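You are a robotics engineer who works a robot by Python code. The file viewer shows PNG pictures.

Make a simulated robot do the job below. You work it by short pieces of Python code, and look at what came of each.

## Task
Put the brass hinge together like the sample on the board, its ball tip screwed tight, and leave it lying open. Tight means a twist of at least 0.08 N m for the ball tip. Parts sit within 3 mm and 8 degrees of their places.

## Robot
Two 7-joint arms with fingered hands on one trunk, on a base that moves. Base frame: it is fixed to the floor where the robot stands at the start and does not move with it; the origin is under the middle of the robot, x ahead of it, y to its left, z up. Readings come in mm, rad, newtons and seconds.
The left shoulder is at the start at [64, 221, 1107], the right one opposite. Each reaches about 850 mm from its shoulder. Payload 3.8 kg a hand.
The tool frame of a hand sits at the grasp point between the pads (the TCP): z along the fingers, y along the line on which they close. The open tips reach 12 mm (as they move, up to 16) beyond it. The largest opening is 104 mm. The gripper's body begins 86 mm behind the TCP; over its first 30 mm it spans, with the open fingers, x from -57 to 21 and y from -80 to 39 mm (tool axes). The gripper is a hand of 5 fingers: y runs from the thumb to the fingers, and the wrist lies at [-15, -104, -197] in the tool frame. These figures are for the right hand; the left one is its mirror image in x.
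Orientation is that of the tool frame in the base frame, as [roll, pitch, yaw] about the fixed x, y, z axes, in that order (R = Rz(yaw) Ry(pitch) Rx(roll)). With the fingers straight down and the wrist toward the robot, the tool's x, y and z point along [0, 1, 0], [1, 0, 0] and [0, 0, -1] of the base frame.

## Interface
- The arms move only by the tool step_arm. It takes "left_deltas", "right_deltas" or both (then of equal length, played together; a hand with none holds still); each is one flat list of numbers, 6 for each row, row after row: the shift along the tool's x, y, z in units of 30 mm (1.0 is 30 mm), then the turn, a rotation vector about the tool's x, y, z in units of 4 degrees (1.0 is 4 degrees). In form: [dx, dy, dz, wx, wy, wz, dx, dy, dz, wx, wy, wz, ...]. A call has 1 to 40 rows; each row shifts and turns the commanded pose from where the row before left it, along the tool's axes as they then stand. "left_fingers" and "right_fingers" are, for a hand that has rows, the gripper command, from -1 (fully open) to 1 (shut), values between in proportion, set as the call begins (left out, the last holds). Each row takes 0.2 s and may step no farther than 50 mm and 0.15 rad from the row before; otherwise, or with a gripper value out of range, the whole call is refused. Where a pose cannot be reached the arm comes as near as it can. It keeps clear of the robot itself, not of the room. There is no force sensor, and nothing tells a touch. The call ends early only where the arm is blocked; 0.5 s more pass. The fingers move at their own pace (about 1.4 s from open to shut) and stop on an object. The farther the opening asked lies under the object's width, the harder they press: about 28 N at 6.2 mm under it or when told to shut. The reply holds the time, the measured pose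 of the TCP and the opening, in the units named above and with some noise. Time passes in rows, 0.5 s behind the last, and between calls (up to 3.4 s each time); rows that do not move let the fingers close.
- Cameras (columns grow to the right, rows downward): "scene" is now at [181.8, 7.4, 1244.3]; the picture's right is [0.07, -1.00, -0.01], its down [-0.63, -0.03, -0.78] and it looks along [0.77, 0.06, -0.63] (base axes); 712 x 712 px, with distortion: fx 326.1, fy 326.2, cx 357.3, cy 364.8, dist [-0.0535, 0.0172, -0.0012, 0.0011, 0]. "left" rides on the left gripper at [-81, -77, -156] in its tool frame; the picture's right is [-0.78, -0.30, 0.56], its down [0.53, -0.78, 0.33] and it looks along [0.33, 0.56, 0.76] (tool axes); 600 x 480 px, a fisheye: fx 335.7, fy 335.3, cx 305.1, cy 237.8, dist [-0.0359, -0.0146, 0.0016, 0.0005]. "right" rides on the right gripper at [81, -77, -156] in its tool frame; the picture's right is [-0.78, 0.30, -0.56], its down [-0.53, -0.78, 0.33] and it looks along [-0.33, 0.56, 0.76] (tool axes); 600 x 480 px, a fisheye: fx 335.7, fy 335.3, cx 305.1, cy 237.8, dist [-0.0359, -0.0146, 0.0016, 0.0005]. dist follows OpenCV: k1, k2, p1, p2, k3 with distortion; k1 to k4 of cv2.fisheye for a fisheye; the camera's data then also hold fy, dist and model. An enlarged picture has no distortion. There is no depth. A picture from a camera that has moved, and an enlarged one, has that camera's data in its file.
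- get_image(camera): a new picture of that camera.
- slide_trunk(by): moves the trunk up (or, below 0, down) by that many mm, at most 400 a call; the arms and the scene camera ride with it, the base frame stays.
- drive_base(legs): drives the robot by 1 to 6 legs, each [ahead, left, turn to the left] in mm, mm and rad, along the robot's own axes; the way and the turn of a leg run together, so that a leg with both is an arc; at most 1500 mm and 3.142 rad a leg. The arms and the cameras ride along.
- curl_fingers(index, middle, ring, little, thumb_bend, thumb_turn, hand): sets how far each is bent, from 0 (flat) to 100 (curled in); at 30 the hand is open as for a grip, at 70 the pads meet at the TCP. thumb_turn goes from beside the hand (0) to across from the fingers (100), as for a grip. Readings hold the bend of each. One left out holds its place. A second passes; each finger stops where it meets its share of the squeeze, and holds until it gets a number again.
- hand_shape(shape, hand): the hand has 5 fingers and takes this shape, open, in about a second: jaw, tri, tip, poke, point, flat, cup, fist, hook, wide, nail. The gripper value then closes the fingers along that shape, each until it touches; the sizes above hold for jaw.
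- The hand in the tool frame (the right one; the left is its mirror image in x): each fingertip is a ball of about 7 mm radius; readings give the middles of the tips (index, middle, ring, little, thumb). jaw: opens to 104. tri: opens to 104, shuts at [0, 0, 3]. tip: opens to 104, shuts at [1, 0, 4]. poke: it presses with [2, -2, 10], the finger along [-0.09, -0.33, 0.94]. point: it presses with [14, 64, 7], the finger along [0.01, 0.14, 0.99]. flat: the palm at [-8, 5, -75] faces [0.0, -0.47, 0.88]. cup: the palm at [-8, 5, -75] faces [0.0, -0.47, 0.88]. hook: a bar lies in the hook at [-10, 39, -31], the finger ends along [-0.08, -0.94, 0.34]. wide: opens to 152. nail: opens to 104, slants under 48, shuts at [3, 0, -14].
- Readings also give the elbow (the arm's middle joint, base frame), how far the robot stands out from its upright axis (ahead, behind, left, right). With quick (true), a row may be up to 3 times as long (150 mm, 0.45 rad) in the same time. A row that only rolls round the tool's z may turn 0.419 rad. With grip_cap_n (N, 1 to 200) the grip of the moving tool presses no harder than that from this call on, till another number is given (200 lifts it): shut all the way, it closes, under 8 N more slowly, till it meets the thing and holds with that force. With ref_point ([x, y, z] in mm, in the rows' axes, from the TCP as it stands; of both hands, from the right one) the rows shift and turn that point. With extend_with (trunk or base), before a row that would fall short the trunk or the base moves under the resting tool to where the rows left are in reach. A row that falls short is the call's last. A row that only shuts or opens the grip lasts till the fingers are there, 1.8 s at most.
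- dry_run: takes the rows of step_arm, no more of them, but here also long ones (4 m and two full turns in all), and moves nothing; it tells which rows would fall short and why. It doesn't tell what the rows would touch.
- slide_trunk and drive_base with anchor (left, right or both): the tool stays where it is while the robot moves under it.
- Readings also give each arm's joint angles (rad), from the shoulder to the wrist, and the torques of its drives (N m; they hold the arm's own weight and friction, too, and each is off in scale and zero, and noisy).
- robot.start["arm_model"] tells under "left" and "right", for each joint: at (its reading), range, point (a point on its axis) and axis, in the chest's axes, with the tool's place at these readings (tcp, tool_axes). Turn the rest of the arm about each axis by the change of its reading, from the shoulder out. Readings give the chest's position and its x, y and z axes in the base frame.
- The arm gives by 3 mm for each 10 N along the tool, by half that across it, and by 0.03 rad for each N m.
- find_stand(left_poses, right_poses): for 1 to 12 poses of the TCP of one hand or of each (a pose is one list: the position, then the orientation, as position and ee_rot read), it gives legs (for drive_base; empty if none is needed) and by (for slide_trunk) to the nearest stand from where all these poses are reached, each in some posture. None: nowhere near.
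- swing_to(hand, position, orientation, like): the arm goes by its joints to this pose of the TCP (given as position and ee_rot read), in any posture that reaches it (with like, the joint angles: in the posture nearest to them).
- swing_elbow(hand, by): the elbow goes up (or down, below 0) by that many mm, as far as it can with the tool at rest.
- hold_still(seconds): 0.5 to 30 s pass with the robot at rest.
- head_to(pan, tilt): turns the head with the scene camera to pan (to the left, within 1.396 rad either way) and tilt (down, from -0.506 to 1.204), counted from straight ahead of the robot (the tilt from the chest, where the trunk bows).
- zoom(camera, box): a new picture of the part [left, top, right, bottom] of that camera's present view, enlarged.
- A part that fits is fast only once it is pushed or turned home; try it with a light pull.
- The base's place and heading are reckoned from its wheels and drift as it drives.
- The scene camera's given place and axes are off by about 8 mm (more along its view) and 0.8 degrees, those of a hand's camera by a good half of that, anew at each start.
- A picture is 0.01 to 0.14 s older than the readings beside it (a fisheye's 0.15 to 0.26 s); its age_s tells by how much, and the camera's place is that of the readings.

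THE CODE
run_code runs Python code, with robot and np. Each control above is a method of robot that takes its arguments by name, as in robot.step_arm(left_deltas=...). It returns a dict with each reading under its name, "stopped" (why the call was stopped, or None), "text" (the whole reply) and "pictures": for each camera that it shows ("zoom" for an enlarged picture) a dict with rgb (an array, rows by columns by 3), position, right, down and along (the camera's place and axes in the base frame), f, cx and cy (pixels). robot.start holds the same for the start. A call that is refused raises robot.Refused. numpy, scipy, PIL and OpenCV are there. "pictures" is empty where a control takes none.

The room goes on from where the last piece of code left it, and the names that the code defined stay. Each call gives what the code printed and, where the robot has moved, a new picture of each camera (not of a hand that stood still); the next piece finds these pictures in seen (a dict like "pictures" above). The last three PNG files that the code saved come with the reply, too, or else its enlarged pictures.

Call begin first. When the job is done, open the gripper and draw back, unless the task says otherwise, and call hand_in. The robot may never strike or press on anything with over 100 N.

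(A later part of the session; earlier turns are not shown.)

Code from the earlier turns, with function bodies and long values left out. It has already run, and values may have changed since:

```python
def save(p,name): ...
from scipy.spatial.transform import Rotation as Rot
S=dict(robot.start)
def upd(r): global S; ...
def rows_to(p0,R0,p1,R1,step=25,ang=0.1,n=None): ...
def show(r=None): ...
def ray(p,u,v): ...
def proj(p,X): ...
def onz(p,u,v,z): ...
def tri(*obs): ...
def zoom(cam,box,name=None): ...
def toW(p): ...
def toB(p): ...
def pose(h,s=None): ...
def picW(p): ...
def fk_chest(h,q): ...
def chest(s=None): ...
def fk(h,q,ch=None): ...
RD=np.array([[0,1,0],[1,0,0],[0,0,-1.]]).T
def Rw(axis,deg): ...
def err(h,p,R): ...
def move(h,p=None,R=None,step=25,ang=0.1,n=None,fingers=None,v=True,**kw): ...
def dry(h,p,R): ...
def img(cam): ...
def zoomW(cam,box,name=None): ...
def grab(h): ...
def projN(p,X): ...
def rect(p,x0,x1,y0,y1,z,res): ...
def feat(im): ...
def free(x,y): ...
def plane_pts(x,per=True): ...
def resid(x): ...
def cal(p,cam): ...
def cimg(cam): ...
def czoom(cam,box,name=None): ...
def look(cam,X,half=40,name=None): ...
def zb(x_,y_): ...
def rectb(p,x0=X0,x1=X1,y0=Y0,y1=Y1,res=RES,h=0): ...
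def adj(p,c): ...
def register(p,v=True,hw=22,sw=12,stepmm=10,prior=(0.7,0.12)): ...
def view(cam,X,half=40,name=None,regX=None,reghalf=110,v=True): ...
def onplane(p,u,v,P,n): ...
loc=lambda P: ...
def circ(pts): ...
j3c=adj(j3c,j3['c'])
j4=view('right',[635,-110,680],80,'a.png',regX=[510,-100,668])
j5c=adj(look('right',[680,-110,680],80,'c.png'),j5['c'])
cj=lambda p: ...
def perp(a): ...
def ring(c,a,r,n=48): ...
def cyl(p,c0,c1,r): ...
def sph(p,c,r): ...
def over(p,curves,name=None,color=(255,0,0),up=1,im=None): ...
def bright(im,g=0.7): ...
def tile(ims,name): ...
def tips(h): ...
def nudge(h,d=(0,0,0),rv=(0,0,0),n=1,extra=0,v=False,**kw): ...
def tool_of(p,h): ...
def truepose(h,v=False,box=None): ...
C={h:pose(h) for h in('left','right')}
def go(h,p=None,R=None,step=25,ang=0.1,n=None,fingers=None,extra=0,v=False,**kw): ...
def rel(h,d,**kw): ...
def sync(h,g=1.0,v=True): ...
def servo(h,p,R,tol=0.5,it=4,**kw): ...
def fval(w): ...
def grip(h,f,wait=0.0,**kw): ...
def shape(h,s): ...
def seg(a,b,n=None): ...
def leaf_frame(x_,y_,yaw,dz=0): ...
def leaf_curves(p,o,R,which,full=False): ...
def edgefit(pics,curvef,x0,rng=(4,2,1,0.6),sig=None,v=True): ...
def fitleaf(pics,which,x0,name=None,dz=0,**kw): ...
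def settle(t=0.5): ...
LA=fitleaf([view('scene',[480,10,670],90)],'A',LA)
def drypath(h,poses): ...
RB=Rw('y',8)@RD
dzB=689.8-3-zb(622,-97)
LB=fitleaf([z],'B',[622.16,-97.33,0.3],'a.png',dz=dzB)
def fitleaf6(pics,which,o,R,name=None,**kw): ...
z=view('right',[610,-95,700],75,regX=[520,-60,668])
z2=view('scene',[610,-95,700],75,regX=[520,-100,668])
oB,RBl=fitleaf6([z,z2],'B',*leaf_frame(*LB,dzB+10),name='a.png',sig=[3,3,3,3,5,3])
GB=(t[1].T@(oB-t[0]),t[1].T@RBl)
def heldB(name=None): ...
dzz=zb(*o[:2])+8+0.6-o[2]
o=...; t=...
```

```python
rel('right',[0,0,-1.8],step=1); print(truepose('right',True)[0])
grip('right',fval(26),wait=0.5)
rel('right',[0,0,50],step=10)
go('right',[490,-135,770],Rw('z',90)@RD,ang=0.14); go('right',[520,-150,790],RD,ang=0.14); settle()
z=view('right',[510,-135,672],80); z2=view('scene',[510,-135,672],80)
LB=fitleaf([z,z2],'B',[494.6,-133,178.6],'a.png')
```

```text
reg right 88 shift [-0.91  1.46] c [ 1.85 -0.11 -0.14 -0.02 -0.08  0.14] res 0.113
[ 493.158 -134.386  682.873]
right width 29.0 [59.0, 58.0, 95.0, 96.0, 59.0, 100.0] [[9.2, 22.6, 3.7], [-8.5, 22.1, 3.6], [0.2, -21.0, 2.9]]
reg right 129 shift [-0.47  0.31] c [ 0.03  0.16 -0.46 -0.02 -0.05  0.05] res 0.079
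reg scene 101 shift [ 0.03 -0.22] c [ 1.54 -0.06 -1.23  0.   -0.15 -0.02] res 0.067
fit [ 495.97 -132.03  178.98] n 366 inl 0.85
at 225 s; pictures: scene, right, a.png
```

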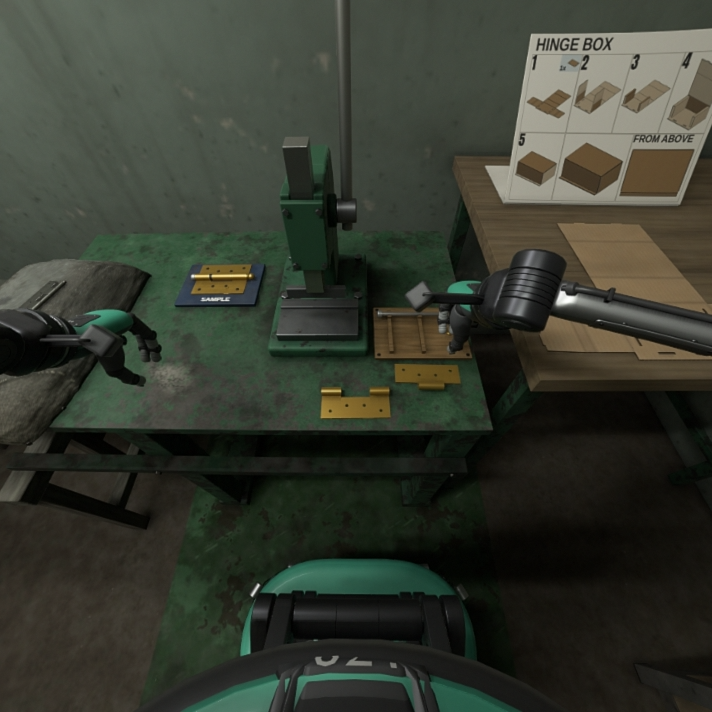

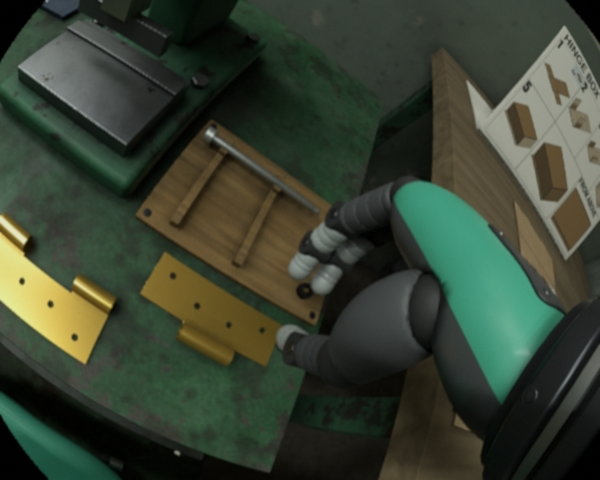

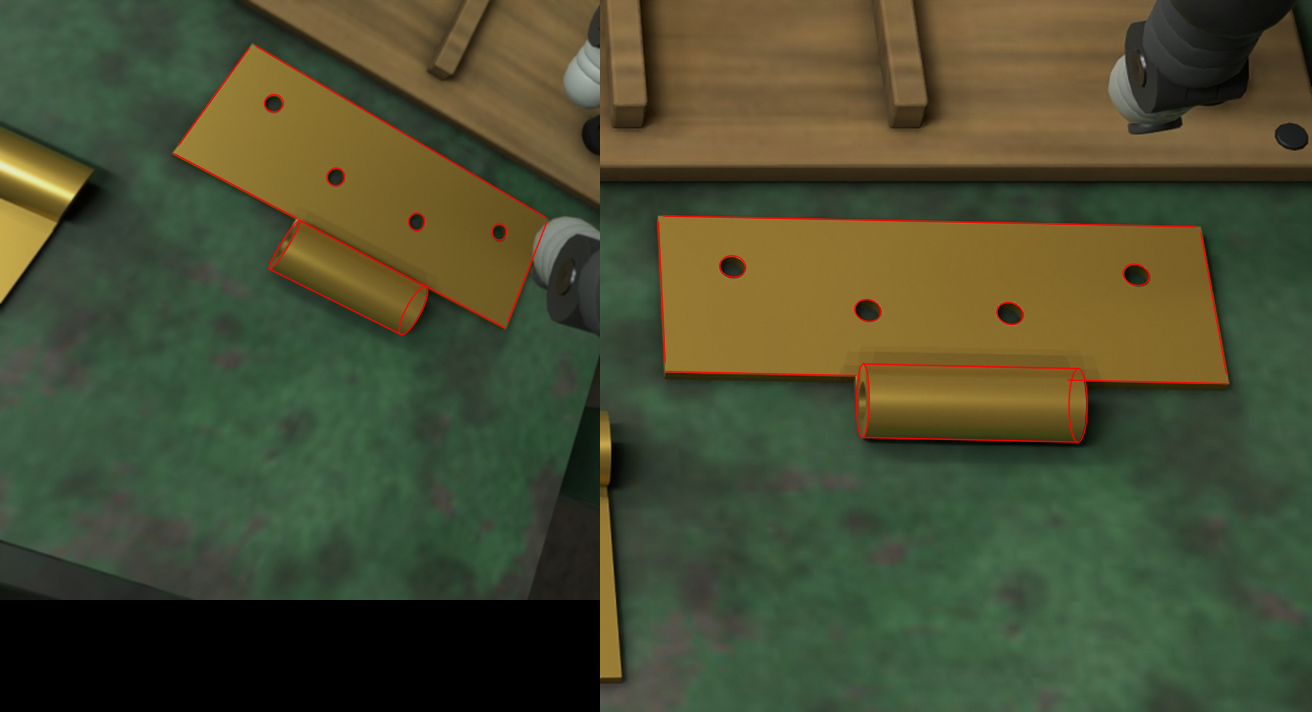

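```python
def pin_axis(y): return np.array(y[:3],float), Rw('z',y[3])@Rw('x',y[4])@np.array([0,-1.,0])
PR=dict(r=3.95,rh=7.5,lh=10,ls=124.5,lt=131.5,rt=2.8)
def pin_curves(p,y,full=False,smin=2,smax=121,head=True,tip=True,P=None):
    P=P or PR; o,d=pin_axis(y); cs=[]
    c=cyl(p,o+d*smin,o+d*smax,P['r']); cs+=[seg(*c[2]),seg(*c[3])]
    if head:
        c=cyl(p,o-d*(P['lh']-1.5),o-d*.5,P['rh']); cs+=[seg(*c[2],5),seg(*c[3],5)]
        r_=ring(o,d,P['rh'],24); v=y_ref['v'] if False else None
        a,b,e=perp(d); tt=np.radians(np.linspace(-70,70,12))[:,None]; w=p['position']-o; w-=d*(w@d); w/=np.linalg.norm(w); s=np.cross(d,w)
        cs.append(o+P['rh']*(np.cos(tt)*w+np.sin(tt)*s))
    if tip:
        c=cyl(p,o+d*(P['ls']+1),o+d*(P['lt']-1),P['rt']); cs+=[seg(*c[2],4),seg(*c[3],4)]
    if full: cs=cyl(p,o-d*P['lh'],o,P['rh'])+cyl(p,o,o+d*P['ls'],P['r'])+cyl(p,o+d*P['ls'],o+d*P['lt'],P['rt'])
    return cs
_seg=seg
def pin_curves(p,y,full=False,smin=2,smax=121,head=True,tip=True,P=None):
    P=P or PR; o,d=pin_axis(y); cs=[]
    if full: return cyl(p,o-d*P['lh'],o,P['rh'])+cyl(p,o,o+d*P['ls'],P['r'])+cyl(p,o+d*P['ls'],o+d*P['lt'],P['rt'])
    n=max(3,int((smax-smin)/2))
    c=cyl(p,o+d*smin,o+d*smax,P['r']); cs+=[seg(*c[2],n),seg(*c[3],n)]
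    if head:
        c=cyl(p,o-d*(P['lh']-1.5),o-d*.5,P['rh']); cs+=[seg(*c[2],5),seg(*c[3],5)]
        tt=np.radians(np.linspace(-70,70,12))[:,None]; w=p['position']-o; w-=d*(w@d); w/=np.linalg.norm(w); s=np.cross(d,w)
        cs.append(o+P['rh']*(np.cos(tt)*w+np.sin(tt)*s))
    if tip:
        c=cyl(p,o+d*(P['ls']+1),o+d*(P['lt']-1),P['rt']); cs+=[seg(*c[2],4),seg(*c[3],4)]
    return cs
p1=view('right',[666,-110,690],80,regX=[490,-60,668]); p2=view('scene',[666,-110,690],80,regX=[490,-60,668])
go('right',[660,-100,770],RD); settle(1)
p3=view('right',[666,-80,690],70,regX=[560,-60,668],reghalf=130)
y=edgefit([p1,p2,p3,j5c,j3c],lambda p,y:pin_curves(p,y[:5],P={**PR,'r':y[5],'rh':y[6],'rt':y[7]}),[665.7,-49,688.5,0,0,3.95,7.5,2.8],rng=(2,1,0.6))
tile([bright(over(p,pin_curves(p,y[:5],True))) for p in (p1,p2,p3)],'a.png')
pz=view('scene',[666,-176,690],14,'b.png',regX=[490,-60,668])
```

```text
reg right 172 shift [-0.5   0.08] c [-0.68  0.23 -0.98 -0.01  0.16  0.01] res 0.1
reg scene 97 shift [ 0.08 -0.04] c [ 0.49 -0.04 -0.88  0.01 -0.05 -0.02] res 0.041
reg right 155 shift [-1.52  0.35] c [-1.26  1.5  -1.4   0.05  0.2   0.05] res 0.177
fit [665.82 -48.2  689.52  -0.25  -0.84   3.57   7.5    2.38] n 659 inl 0.63
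reg scene 98 shift [0.12 0.03] c [ 0.62  0.05 -0.99  0.02 -0.07 -0.02] res 0.045
at 227 s; pictures: scene, right, a.png, b.png
```

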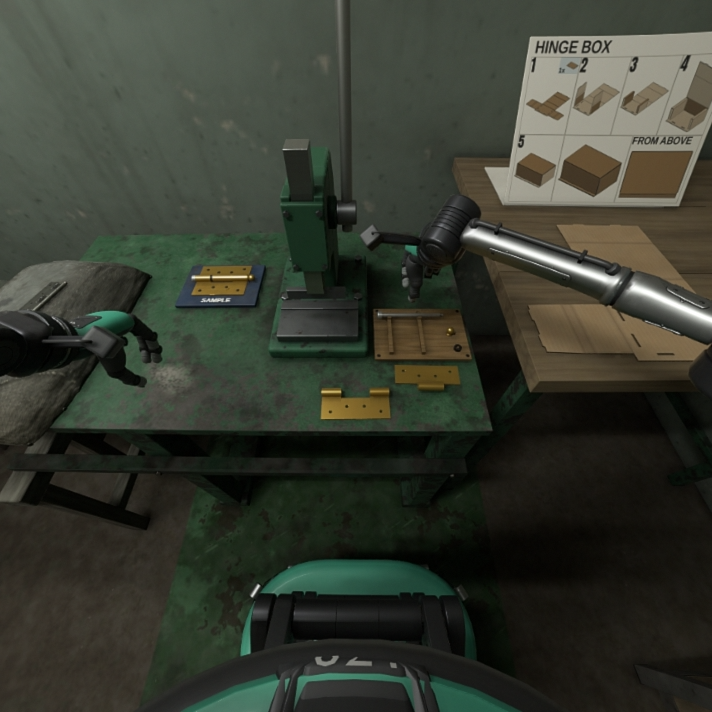

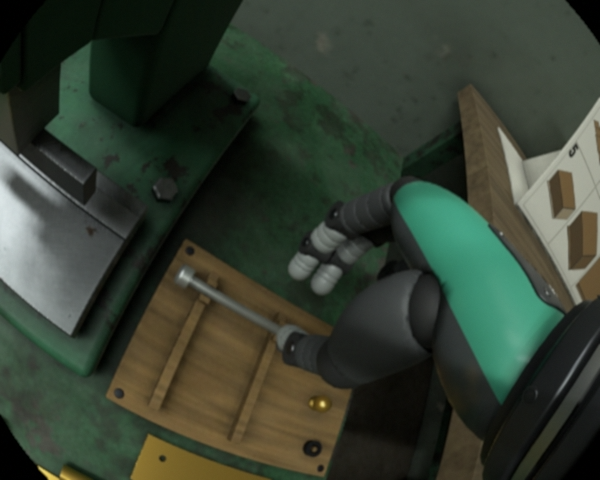

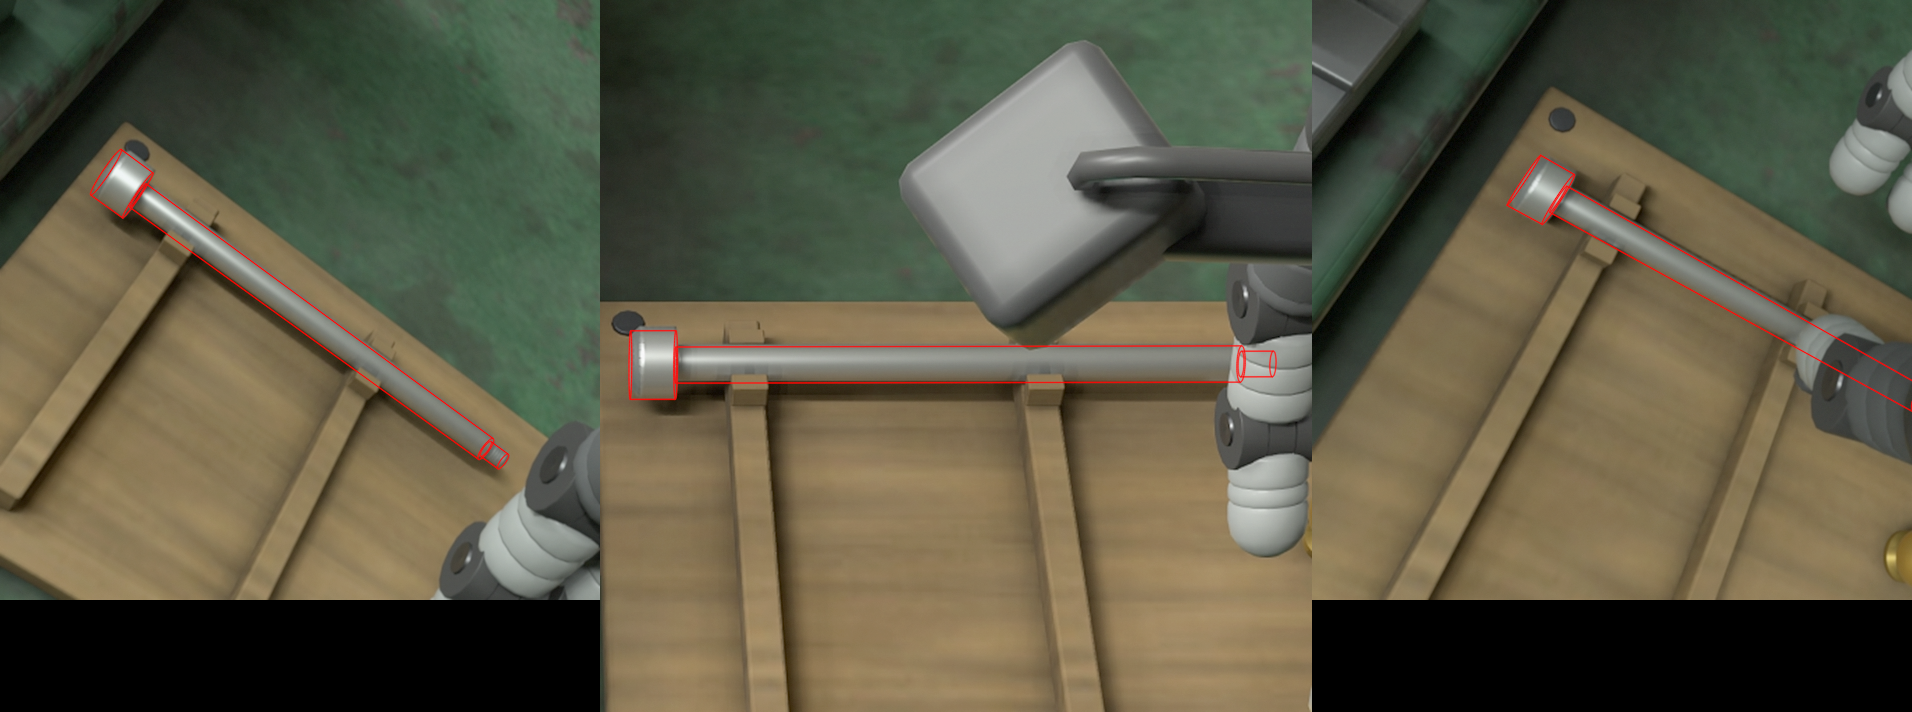

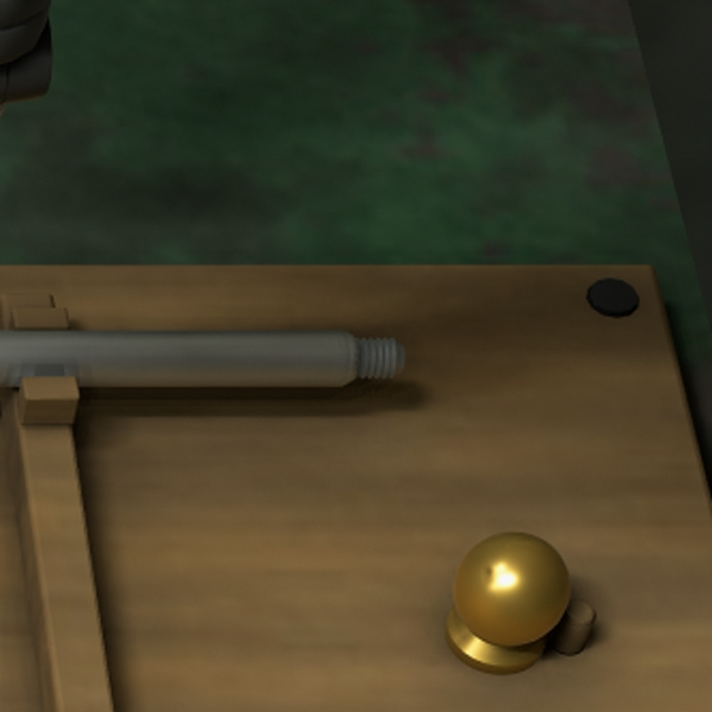

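```python
PR.update(r=3.9,rt=2.9,lt=131.3)
RLview=Rw('z',-48)@Rw('y',-55)@RD
print(drypath('left',[([470,345,760],RLview)]))
go('left',[470,345,760],RLview); print(S['left_joint angles'],toW(S['left_elbow']))
grip('right',fval(22))
t=servo('right',[665.7,-96,715],RD,it=2)
p3=view('right',[666,-80,690],60,regX=[560,-60,668],reghalf=130); t=tool_of(p3,'right'); T=tips('right')@t[1].T+t[0]; print(T[[0,1,4]])
y=edgefit([p3],lambda p,y:pin_curves(p,[y[0],y[1],690.6,y[2],0],smax=35,tip=False),[665.7,-48.5,0],rng=(2,1,0.6),sig=[2,2,.3])
over(p3,pin_curves(p3,[y[0],y[1],690.6,y[2],0],True),'a.png')
```

```text
every row is in reach
[-0.007, 0.49, 0.431, 1.456, 2.166, -1.278, -1.679] [ 42.48  372.546 849.3  ]
right width 21.2 [62.0, 62.0, 95.0, 96.0, 62.0, 100.0] [[9.3, 18.2, 4.5], [-9.1, 18.0, 4.1], [-0.1, -16.4, 2.6]]
right servo 2 true [665.67 -95.39 715.02] off [-0.03  0.61  0.02] [-0.02  0.12  0.1 ]
reg right 70 shift [-1.37  0.35] c [-0.41  0.49 -1.28 -0.05  0.08  0.07] res 0.264
[[ 683.306  -87.834  711.3  ]
 [ 683.616 -104.834  711.084]
 [ 646.113  -96.055  711.755]]
fit [665.38 -48.32   0.66] n 57 inl 0.96
at 234 s; pictures: scene, right, left, a.png
```

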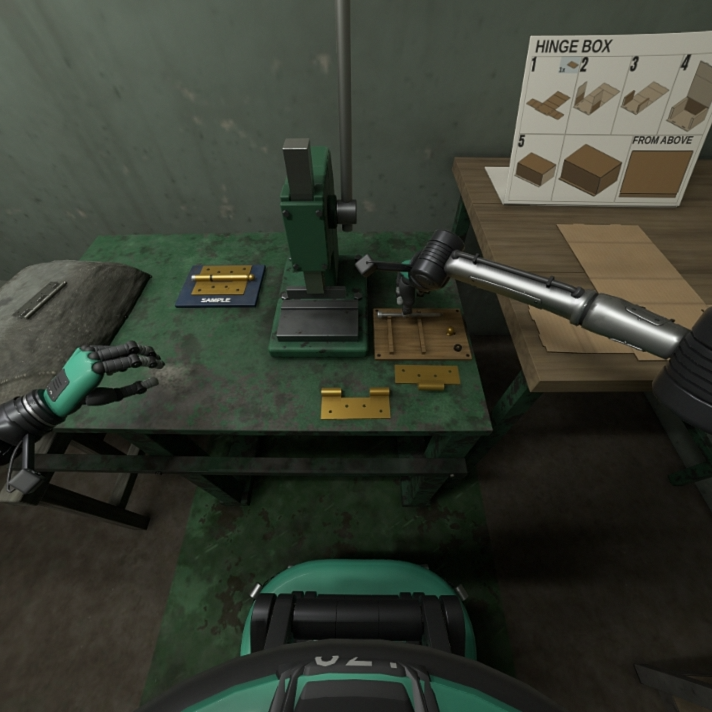

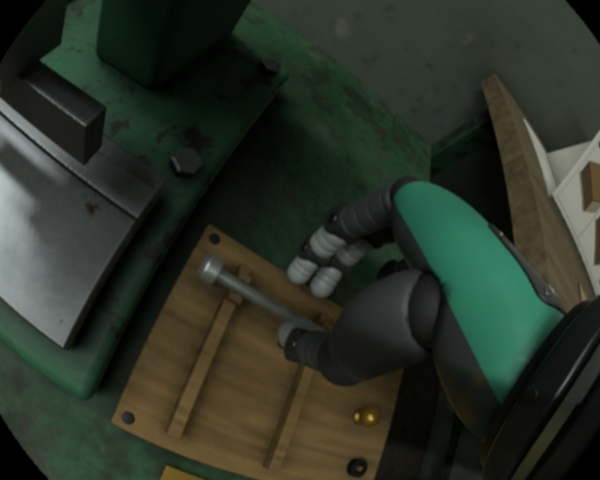

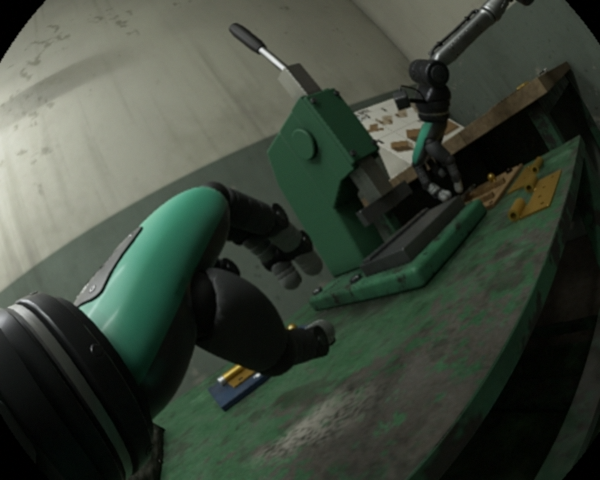

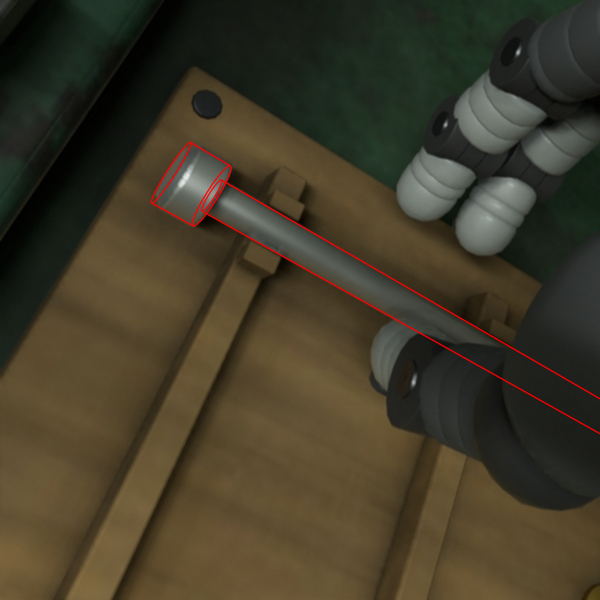

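```python
go('right',[665.7,-96,695.4],RD,step=5); settle()
p3=view('right',[666,-80,690],60,regX=[560,-60,668],reghalf=130); t=tool_of(p3,'right'); print(t[0],pose('right')[0])
d=np.array([665.7,-96,695.4])-t[0]
if abs(d[2])>0.5 and np.abs(d).max()<3:
    rel('right',d*0.8); settle(); p3=view('right',[666,-80,690],60,regX=[560,-60,668],reghalf=130); t=tool_of(p3,'right'); print(t[0],pose('right')[0])
grip('right',1,grip_cap_n=12,wait=0.5)
rel('right',[0,0,14],step=4); settle()
p3=view('right',[666,-80,700],60,'a.png',regX=[560,-60,668],reghalf=130); print(S['right_width'],S['right_fingertips'])
p2=view('scene',[666,-110,700],80,'b.png',regX=[490,-60,668])
```

```text
reg right 45 shift [-2.55  0.9 ] c [-0.34  0.01 -1.16 -0.39 -0.23  0.04] res 0.285
[666.52  -95.62  694.943] [668.227 -96.29  695.3  ]
right width 2.3 [69.0, 70.0, 99.0, 100.0, 68.0, 100.0] [[8.7, 7.1, 4.4], [-8.7, 6.9, 2.6], [-0.4, -9.8, 2.9]]
reg right 66 shift [-0.96  0.76] c [-1.5   0.71 -1.3   0.11  0.21 -0.01] res 0.248
0.0 [[7.0, 3.5, 4.0], [-8.9, 3.3, 1.8], [-24.7, -4.7, -65.1], [-37.2, -4.8, -71.1], [0.6, -5.1, 1.8]]
reg scene 98 shift [0.09 0.03] c [ 0.48  0.01 -0.84  0.01 -0.06 -0.03] res 0.046
at 240 s; pictures: scene, right, a.png, b.png
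```

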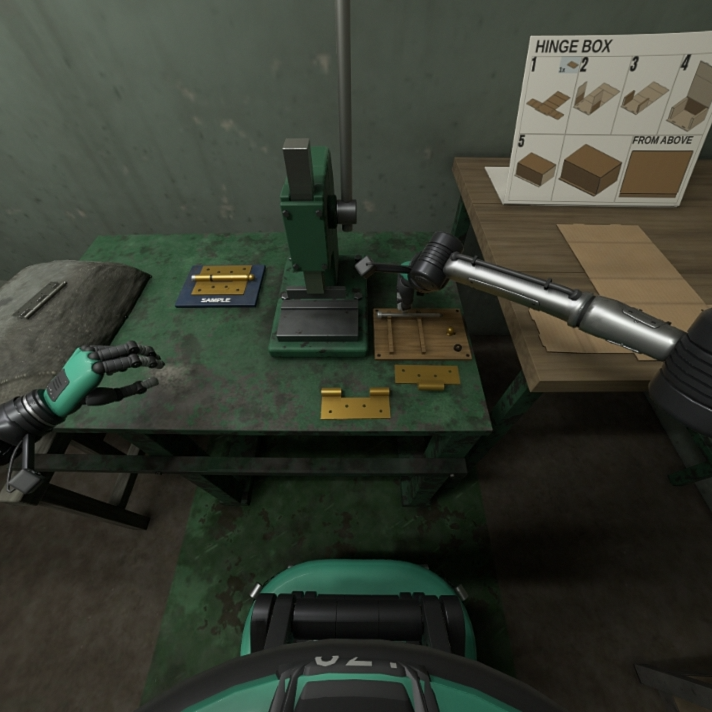

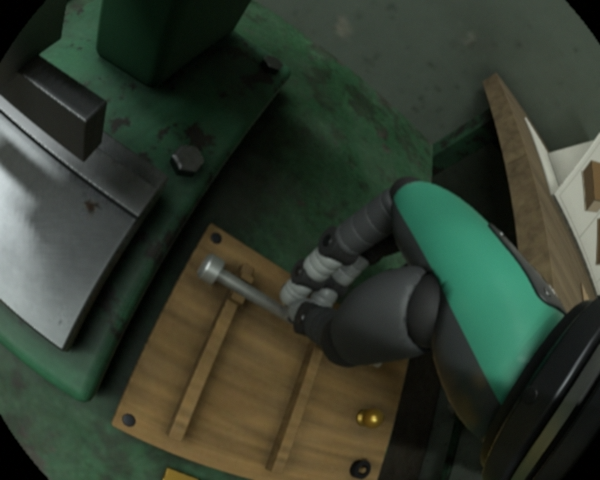

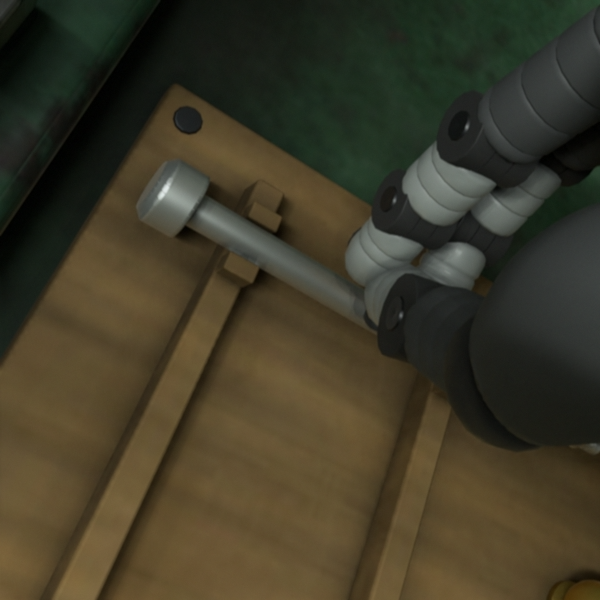

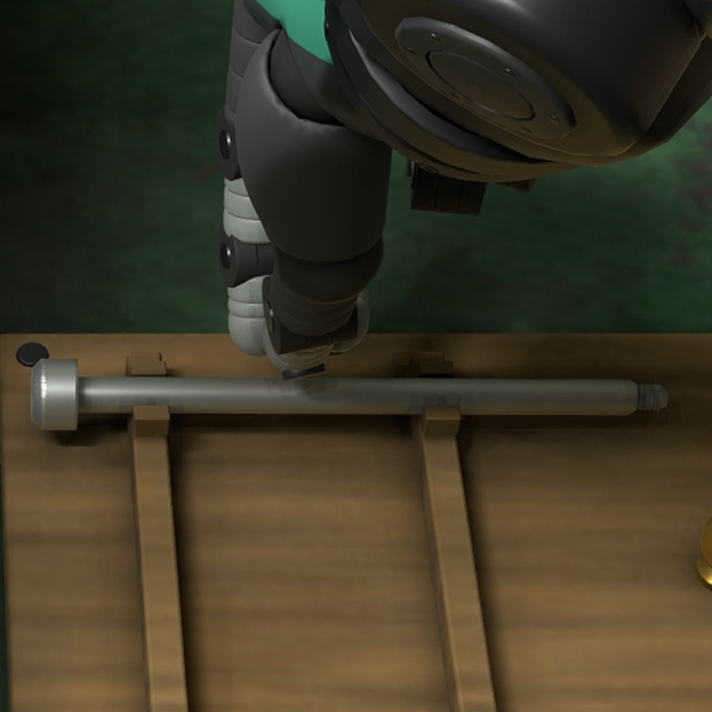

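```python
grip('right',fval(22)); settle()
p3=view('right',[666,-80,690],60,regX=[560,-60,668],reghalf=130); t=tool_of(p3,'right'); print(t[0])
p2=view('scene',[666,-110,690],80,regX=[490,-60,668])
for zz in(688.5,689.5,690.5):
    print(zz)
    for ps,sm in(([p3],35),([p2],120),([p1],120),([j5c],120),([j4],120)):
        try: edgefit(ps,lambda p,y:pin_curves(p,[y[0],y[1],zz,y[2],0],smax=sm,tip=False),[665.7+(690.5-zz)*.5,-48.5,0],rng=(2,1,0.6),sig=[5,2,.3])
        except Exception as e: print(e)
go('right',[665.9,-96,692.5],RD,step=5); settle()
p3=view('right',[666,-80,690],60,regX=[560,-60,668],reghalf=130); t=tool_of(p3,'right'); print(t[0],pose('right')[0])
```

```text
right width 21.3 [61.0, 61.0, 95.0, 96.0, 62.0, 100.0] [[8.2, 17.7, 3.8], [-9.4, 17.9, 3.8], [-0.2, -18.5, 3.0]]
reg right 68 shift [-0.93  0.78] c [-1.51  0.53 -0.7  -0.01  0.11 -0.05] res 0.276
[666.276 -95.351 711.537]
reg scene 98 shift [0.09 0.03] c [ 0.54  0.04 -0.81  0.01 -0.06 -0.02] res 0.048
688.5
fit [665.77 -48.     0.36] n 57 inl 0.95
fit [667.09 -47.64  -0.04] n 132 inl 0.89
fit [667.16 -48.05   0.46] n 138 inl 0.8
fit [665.44 -47.83   0.52] n 141 inl 0.72
fit [667.05 -48.4    0.03] n 59 inl 0.83
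689.5
fit [665.4  -47.81   0.3 ] n 57 inl 0.95
fit [666.16 -47.56  -0.04] n 131 inl 0.88
fit [666.31 -48.13   0.43] n 139 inl 0.78
fit [664.89 -47.95   0.51] n 142 inl 0.73
fit [667.34 -48.41  -1.18] n 57 inl 0.77
690.5
fit [665.   -47.61   0.27] n 57 inl 0.98
fit [665.2  -47.48  -0.04] n 131 inl 0.87
fit [665.35 -48.21   0.57] n 139 inl 0.83
fit [664.36 -48.09   0.49] n 142 inl 0.77
fit [666.83 -47.37  -1.67] n 63 inl 0.75
reg right 51 shift [-0.28  1.28] c [-1.38 -0.54 -0.42 -0.13  0.14  0.03] res 0.35
[666.671 -95.68  694.065] [667.63  -95.553 693.4  ]
at 243 s; pictures: scene, right, 628_zoom.png, 632_zoom.png, 634_zoom.png
```

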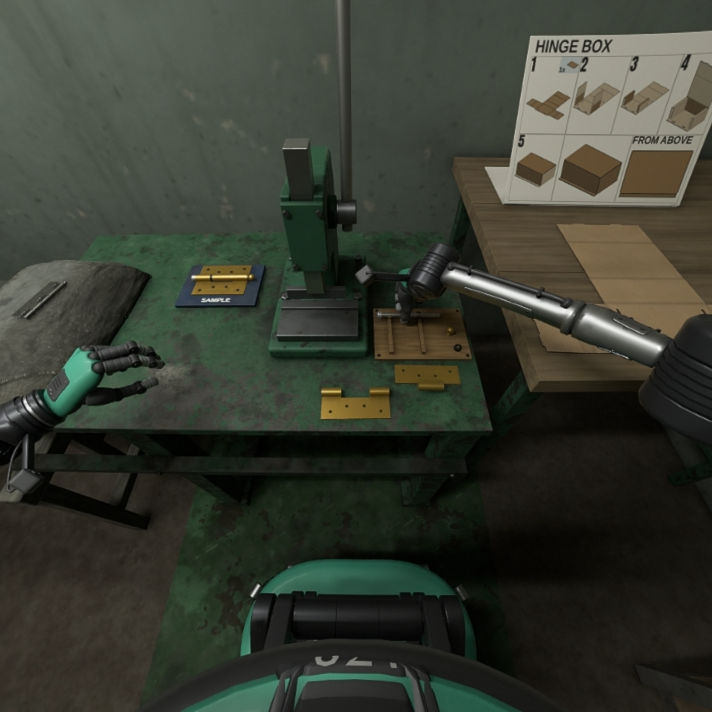

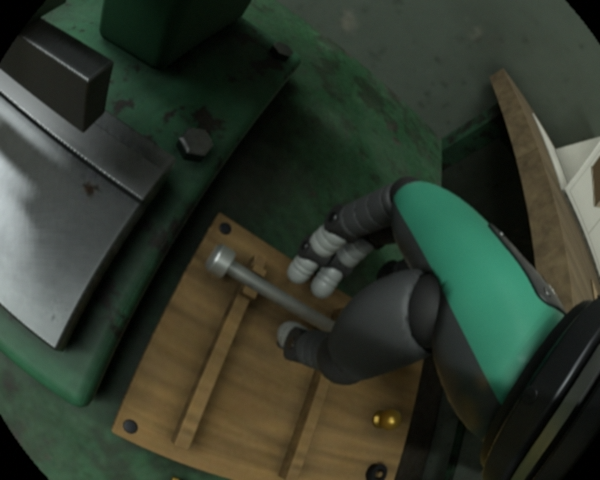

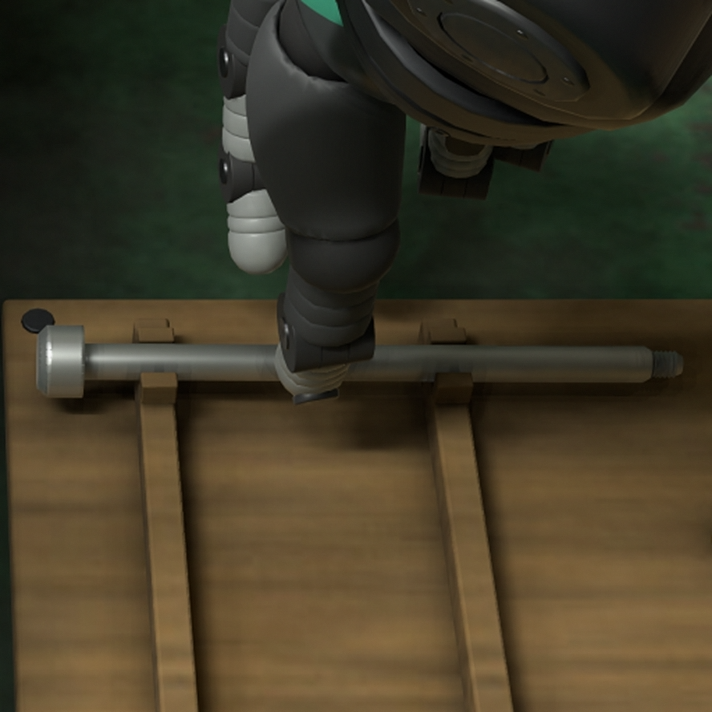

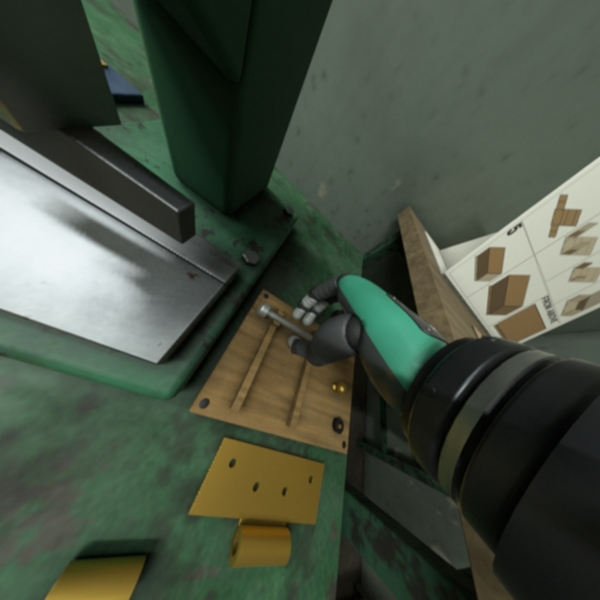

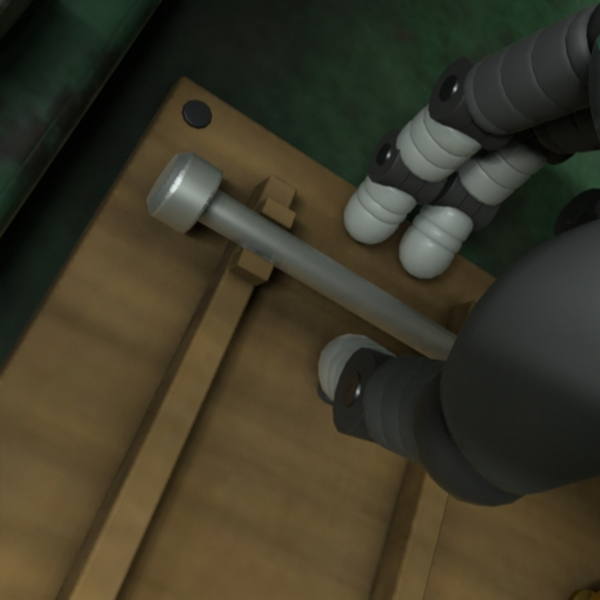

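```python
rel('right',[-0.9,0,-0.6]); 
grip('right',1,grip_cap_n=12,wait=0.5)
rel('right',[0,0,14],step=4); settle()
p3=view('right',[666,-80,704],60,'a.png',regX=[520,-60,668],reghalf=80); print(S['right_width'],S['right_fingertips'],tool_of(p3,'right')[0])
p2=view('scene',[666,-110,700],80,'b.png',regX=[490,-60,668])
```

```text
right width 2.7 [69.0, 69.0, 100.0, 100.0, 69.0, 100.0] [[9.3, 8.2, 4.1], [-7.8, 8.1, 3.6], [0.3, -9.6, 2.8]]
reg right 52 shift [-1.02 -0.51] c [-0.58  0.87 -0.8  -0.11  0.32 -0.01] res 0.247
2.8 [[9.3, 8.2, 4.1], [-7.8, 8.1, 3.6], [-25.7, -4.8, -65.2], [-36.9, -6.0, -71.5], [0.3, -9.6, 2.8]] [665.849 -96.023 708.027]
reg scene 98 shift [ 0.12 -0.04] c [ 0.53  0.02 -0.82  0.01 -0.05 -0.03] res 0.042
at 248 s; pictures: scene, right, a.png, b.png
```

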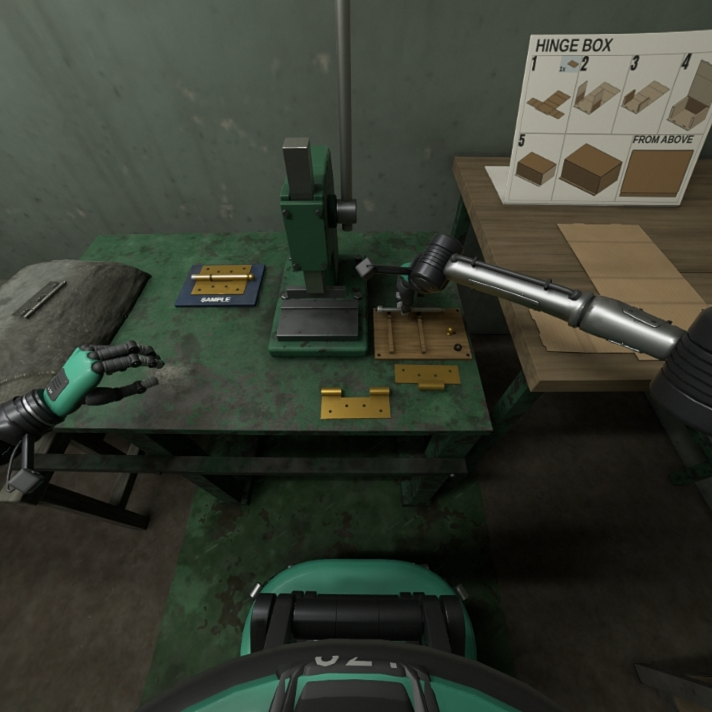

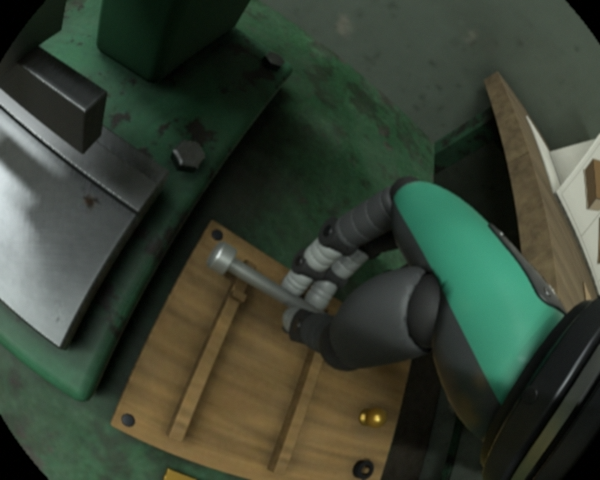

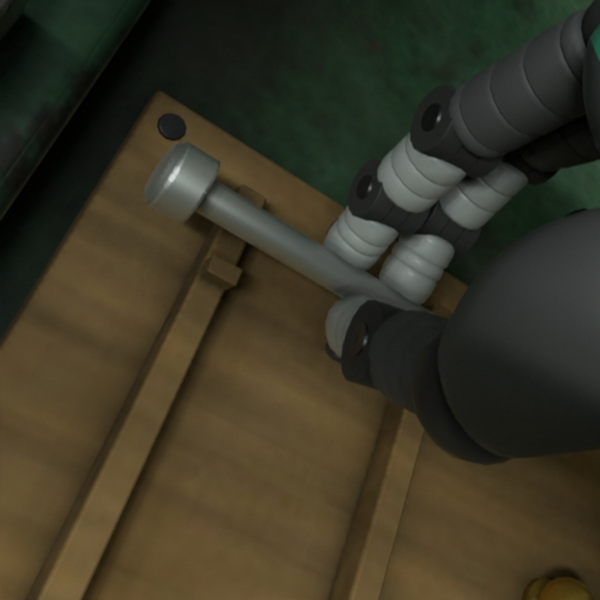

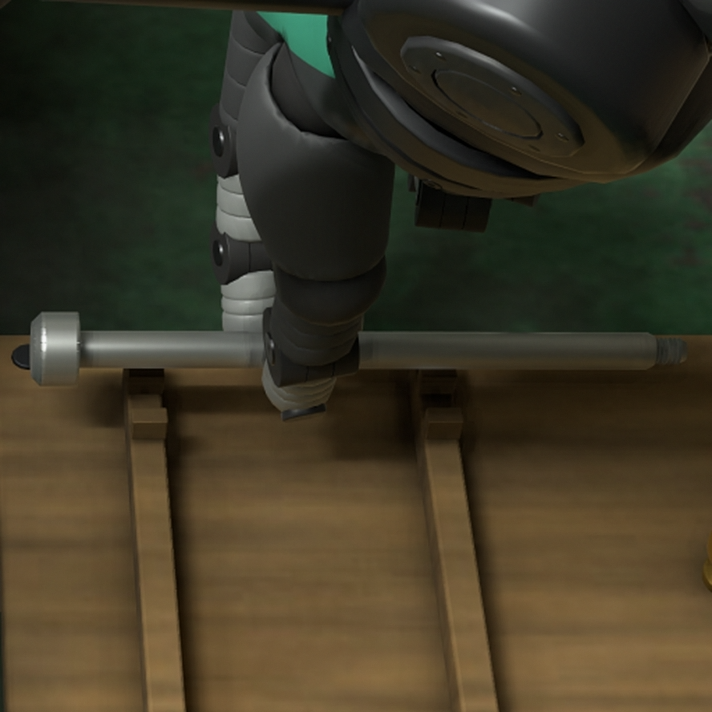

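```python
print(drypath('right',[([500,-96,712],RD),([482,165,712],RD),([482,165,682],RD)]))
go('right',[500,-96,712],RD,step=20); go('right',[482,165,712],RD,step=20); go('right',[482,165,695],RD,step=8); settle()
print(S['right_width'],S['right_joint angles'],toW(S['right_elbow']))
sync('right')
pr=view('right',[482,185,690],50,'a.png',regX=[500,200,668])
pl=view('left',[482,120,685],85,'b.png',regX=[480,200,668],reghalf=130)
ps=view('scene',[482,110,685],110,'c.png',regX=[490,230,668])
```

```text
every row is in reach
2.8 [1.201, -0.072, -1.571, 1.344, 0.358, -1.422, 1.515] [ 312.476 -169.513  939.   ]
right true [484.22 163.17 696.37] off [ 2.22 -1.83  1.37] [ 0.04  0.07 -0.01]
reg right 368 shift [ 1.64 -1.31] c [ 0.68 -0.43  0.79 -0.    0.24  0.07] res 0.048
reg left 427 shift [-0.78  1.04] c [ 0.39 -0.16 -0.88 -0.1  -0.12  0.04] res 0.087
reg scene 76 shift [0.17 0.1 ] c [ 0.36  1.09  0.97  0.1  -0.07  0.02] res 0.065
at 255 s; pictures: scene, right, a.png, b.png, c.png
```

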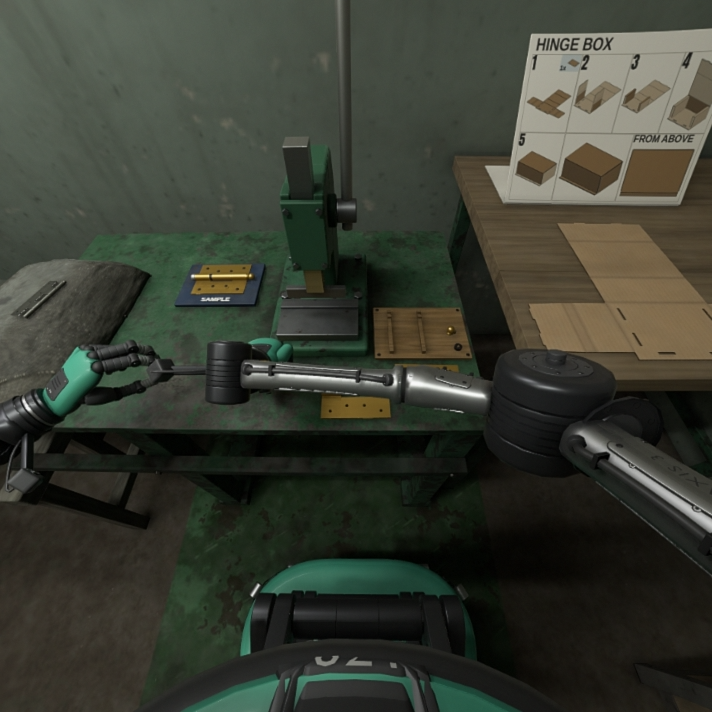

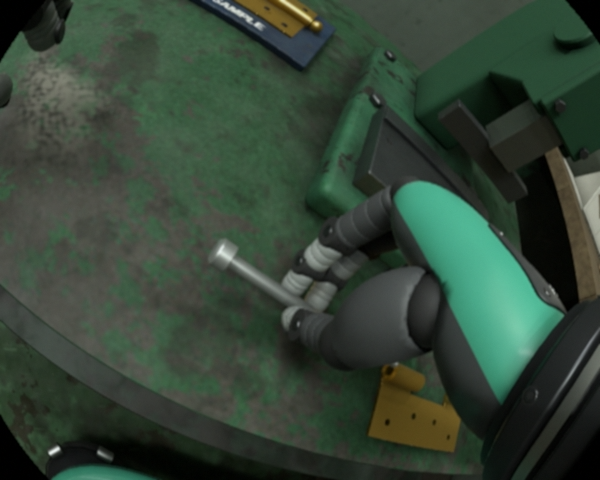

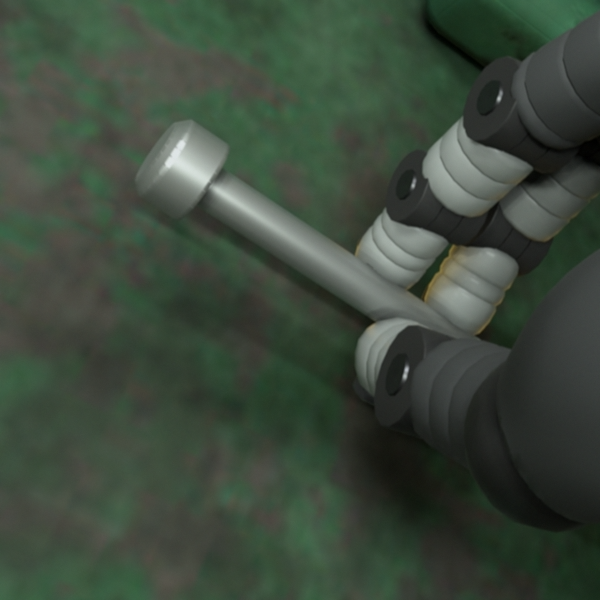

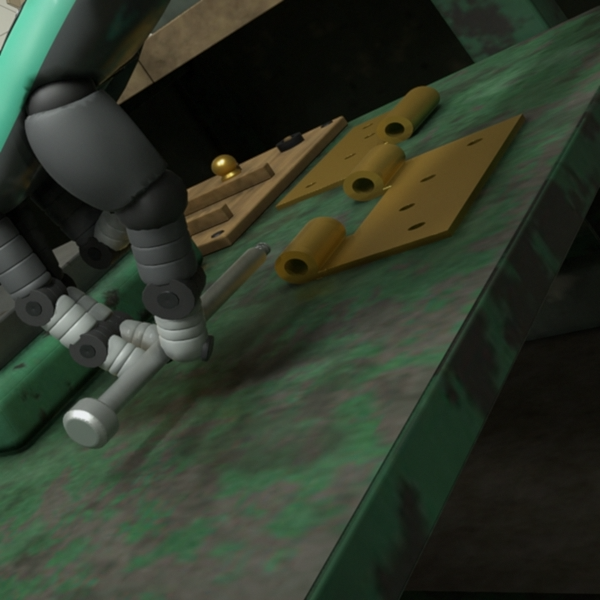

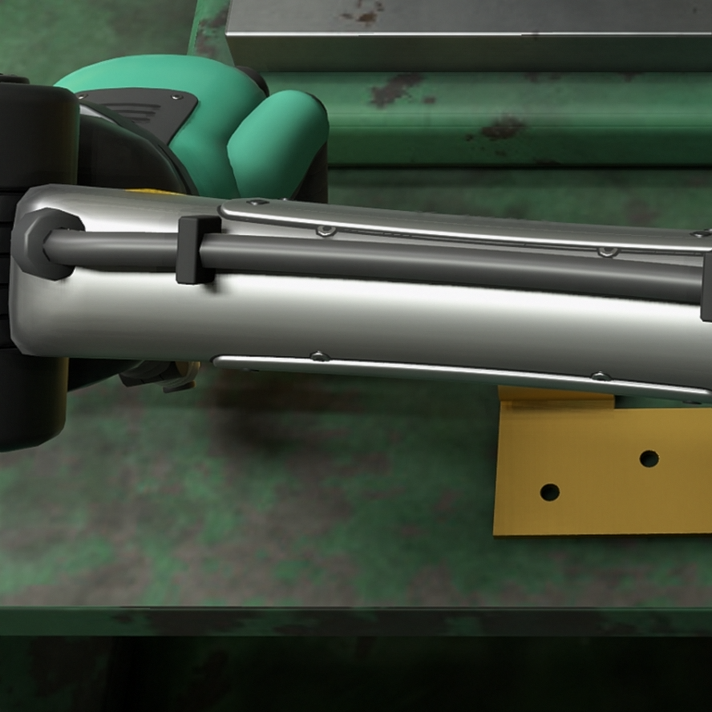

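```python
r=upd(robot.swing_elbow(hand='right',by=-70)); print(toW(S['right_elbow']),S['right_joint angles'],r['stopped'])
settle(); sync('right')
def pinviews(c,half=85):
    pr=view('right',C['right'][0]+[0,22,-4],50,regX=[500,200,668],v=False)
    pl=view('left',c,half,regX=[480,200,668],reghalf=130,v=False)
    ps=view('scene',c,half+10,regX=[490,230,668],v=False)
    return pr,pl,ps
def fitpin(pics,y0,name=None,smax=121,rng=(3,1.5,0.7),**kw):
    def cf(p,y): return pin_curves(p,y,smax=35,tip=False) if p['cam']=='right' else pin_curves(p,y,smax=smax,tip=smax>120)
    y=edgefit(pics,cf,y0,rng=rng,**kw); o,d=pin_axis(y); print('tip',np.round(o+d*PR['lt'],2))
    if name: tile([bright(over(p,pin_curves(p,y,True)+leaf_curves(p,*leaf_frame(*LA),'A',True)),0.8) for p in pics],name)
    return y
V=pinviews([482,130,688])
LA=fitleaf([view('scene',[480,10,670],90)],'A',LA)
PY=fitpin(V,[*(C['right'][0]+[0,48,-3]),0,0],'a.png',rng=(5,3,1.5,0.7))
```

```text
[ 244.933 -148.949  872.   ] [0.826, -0.148, -1.162, 1.342, -0.073, -1.47, 1.173] None
right true [484.39 162.97 696.34] off [ 0.17 -0.2  -0.03] [0.01 0.03 0.01]
reg scene 90 shift [0.16 0.04] c [ 0.32  0.15 -0.59  0.03 -0.03 -0.03] res 0.049
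fit [482.9    6.49   0.98] n 148 inl 0.9
fit [485.83 211.83 693.35  -1.86   0.42] n 308 inl 0.67
tip [481.58  80.6  692.4 ]
at 257 s; pictures: scene, a.png
```

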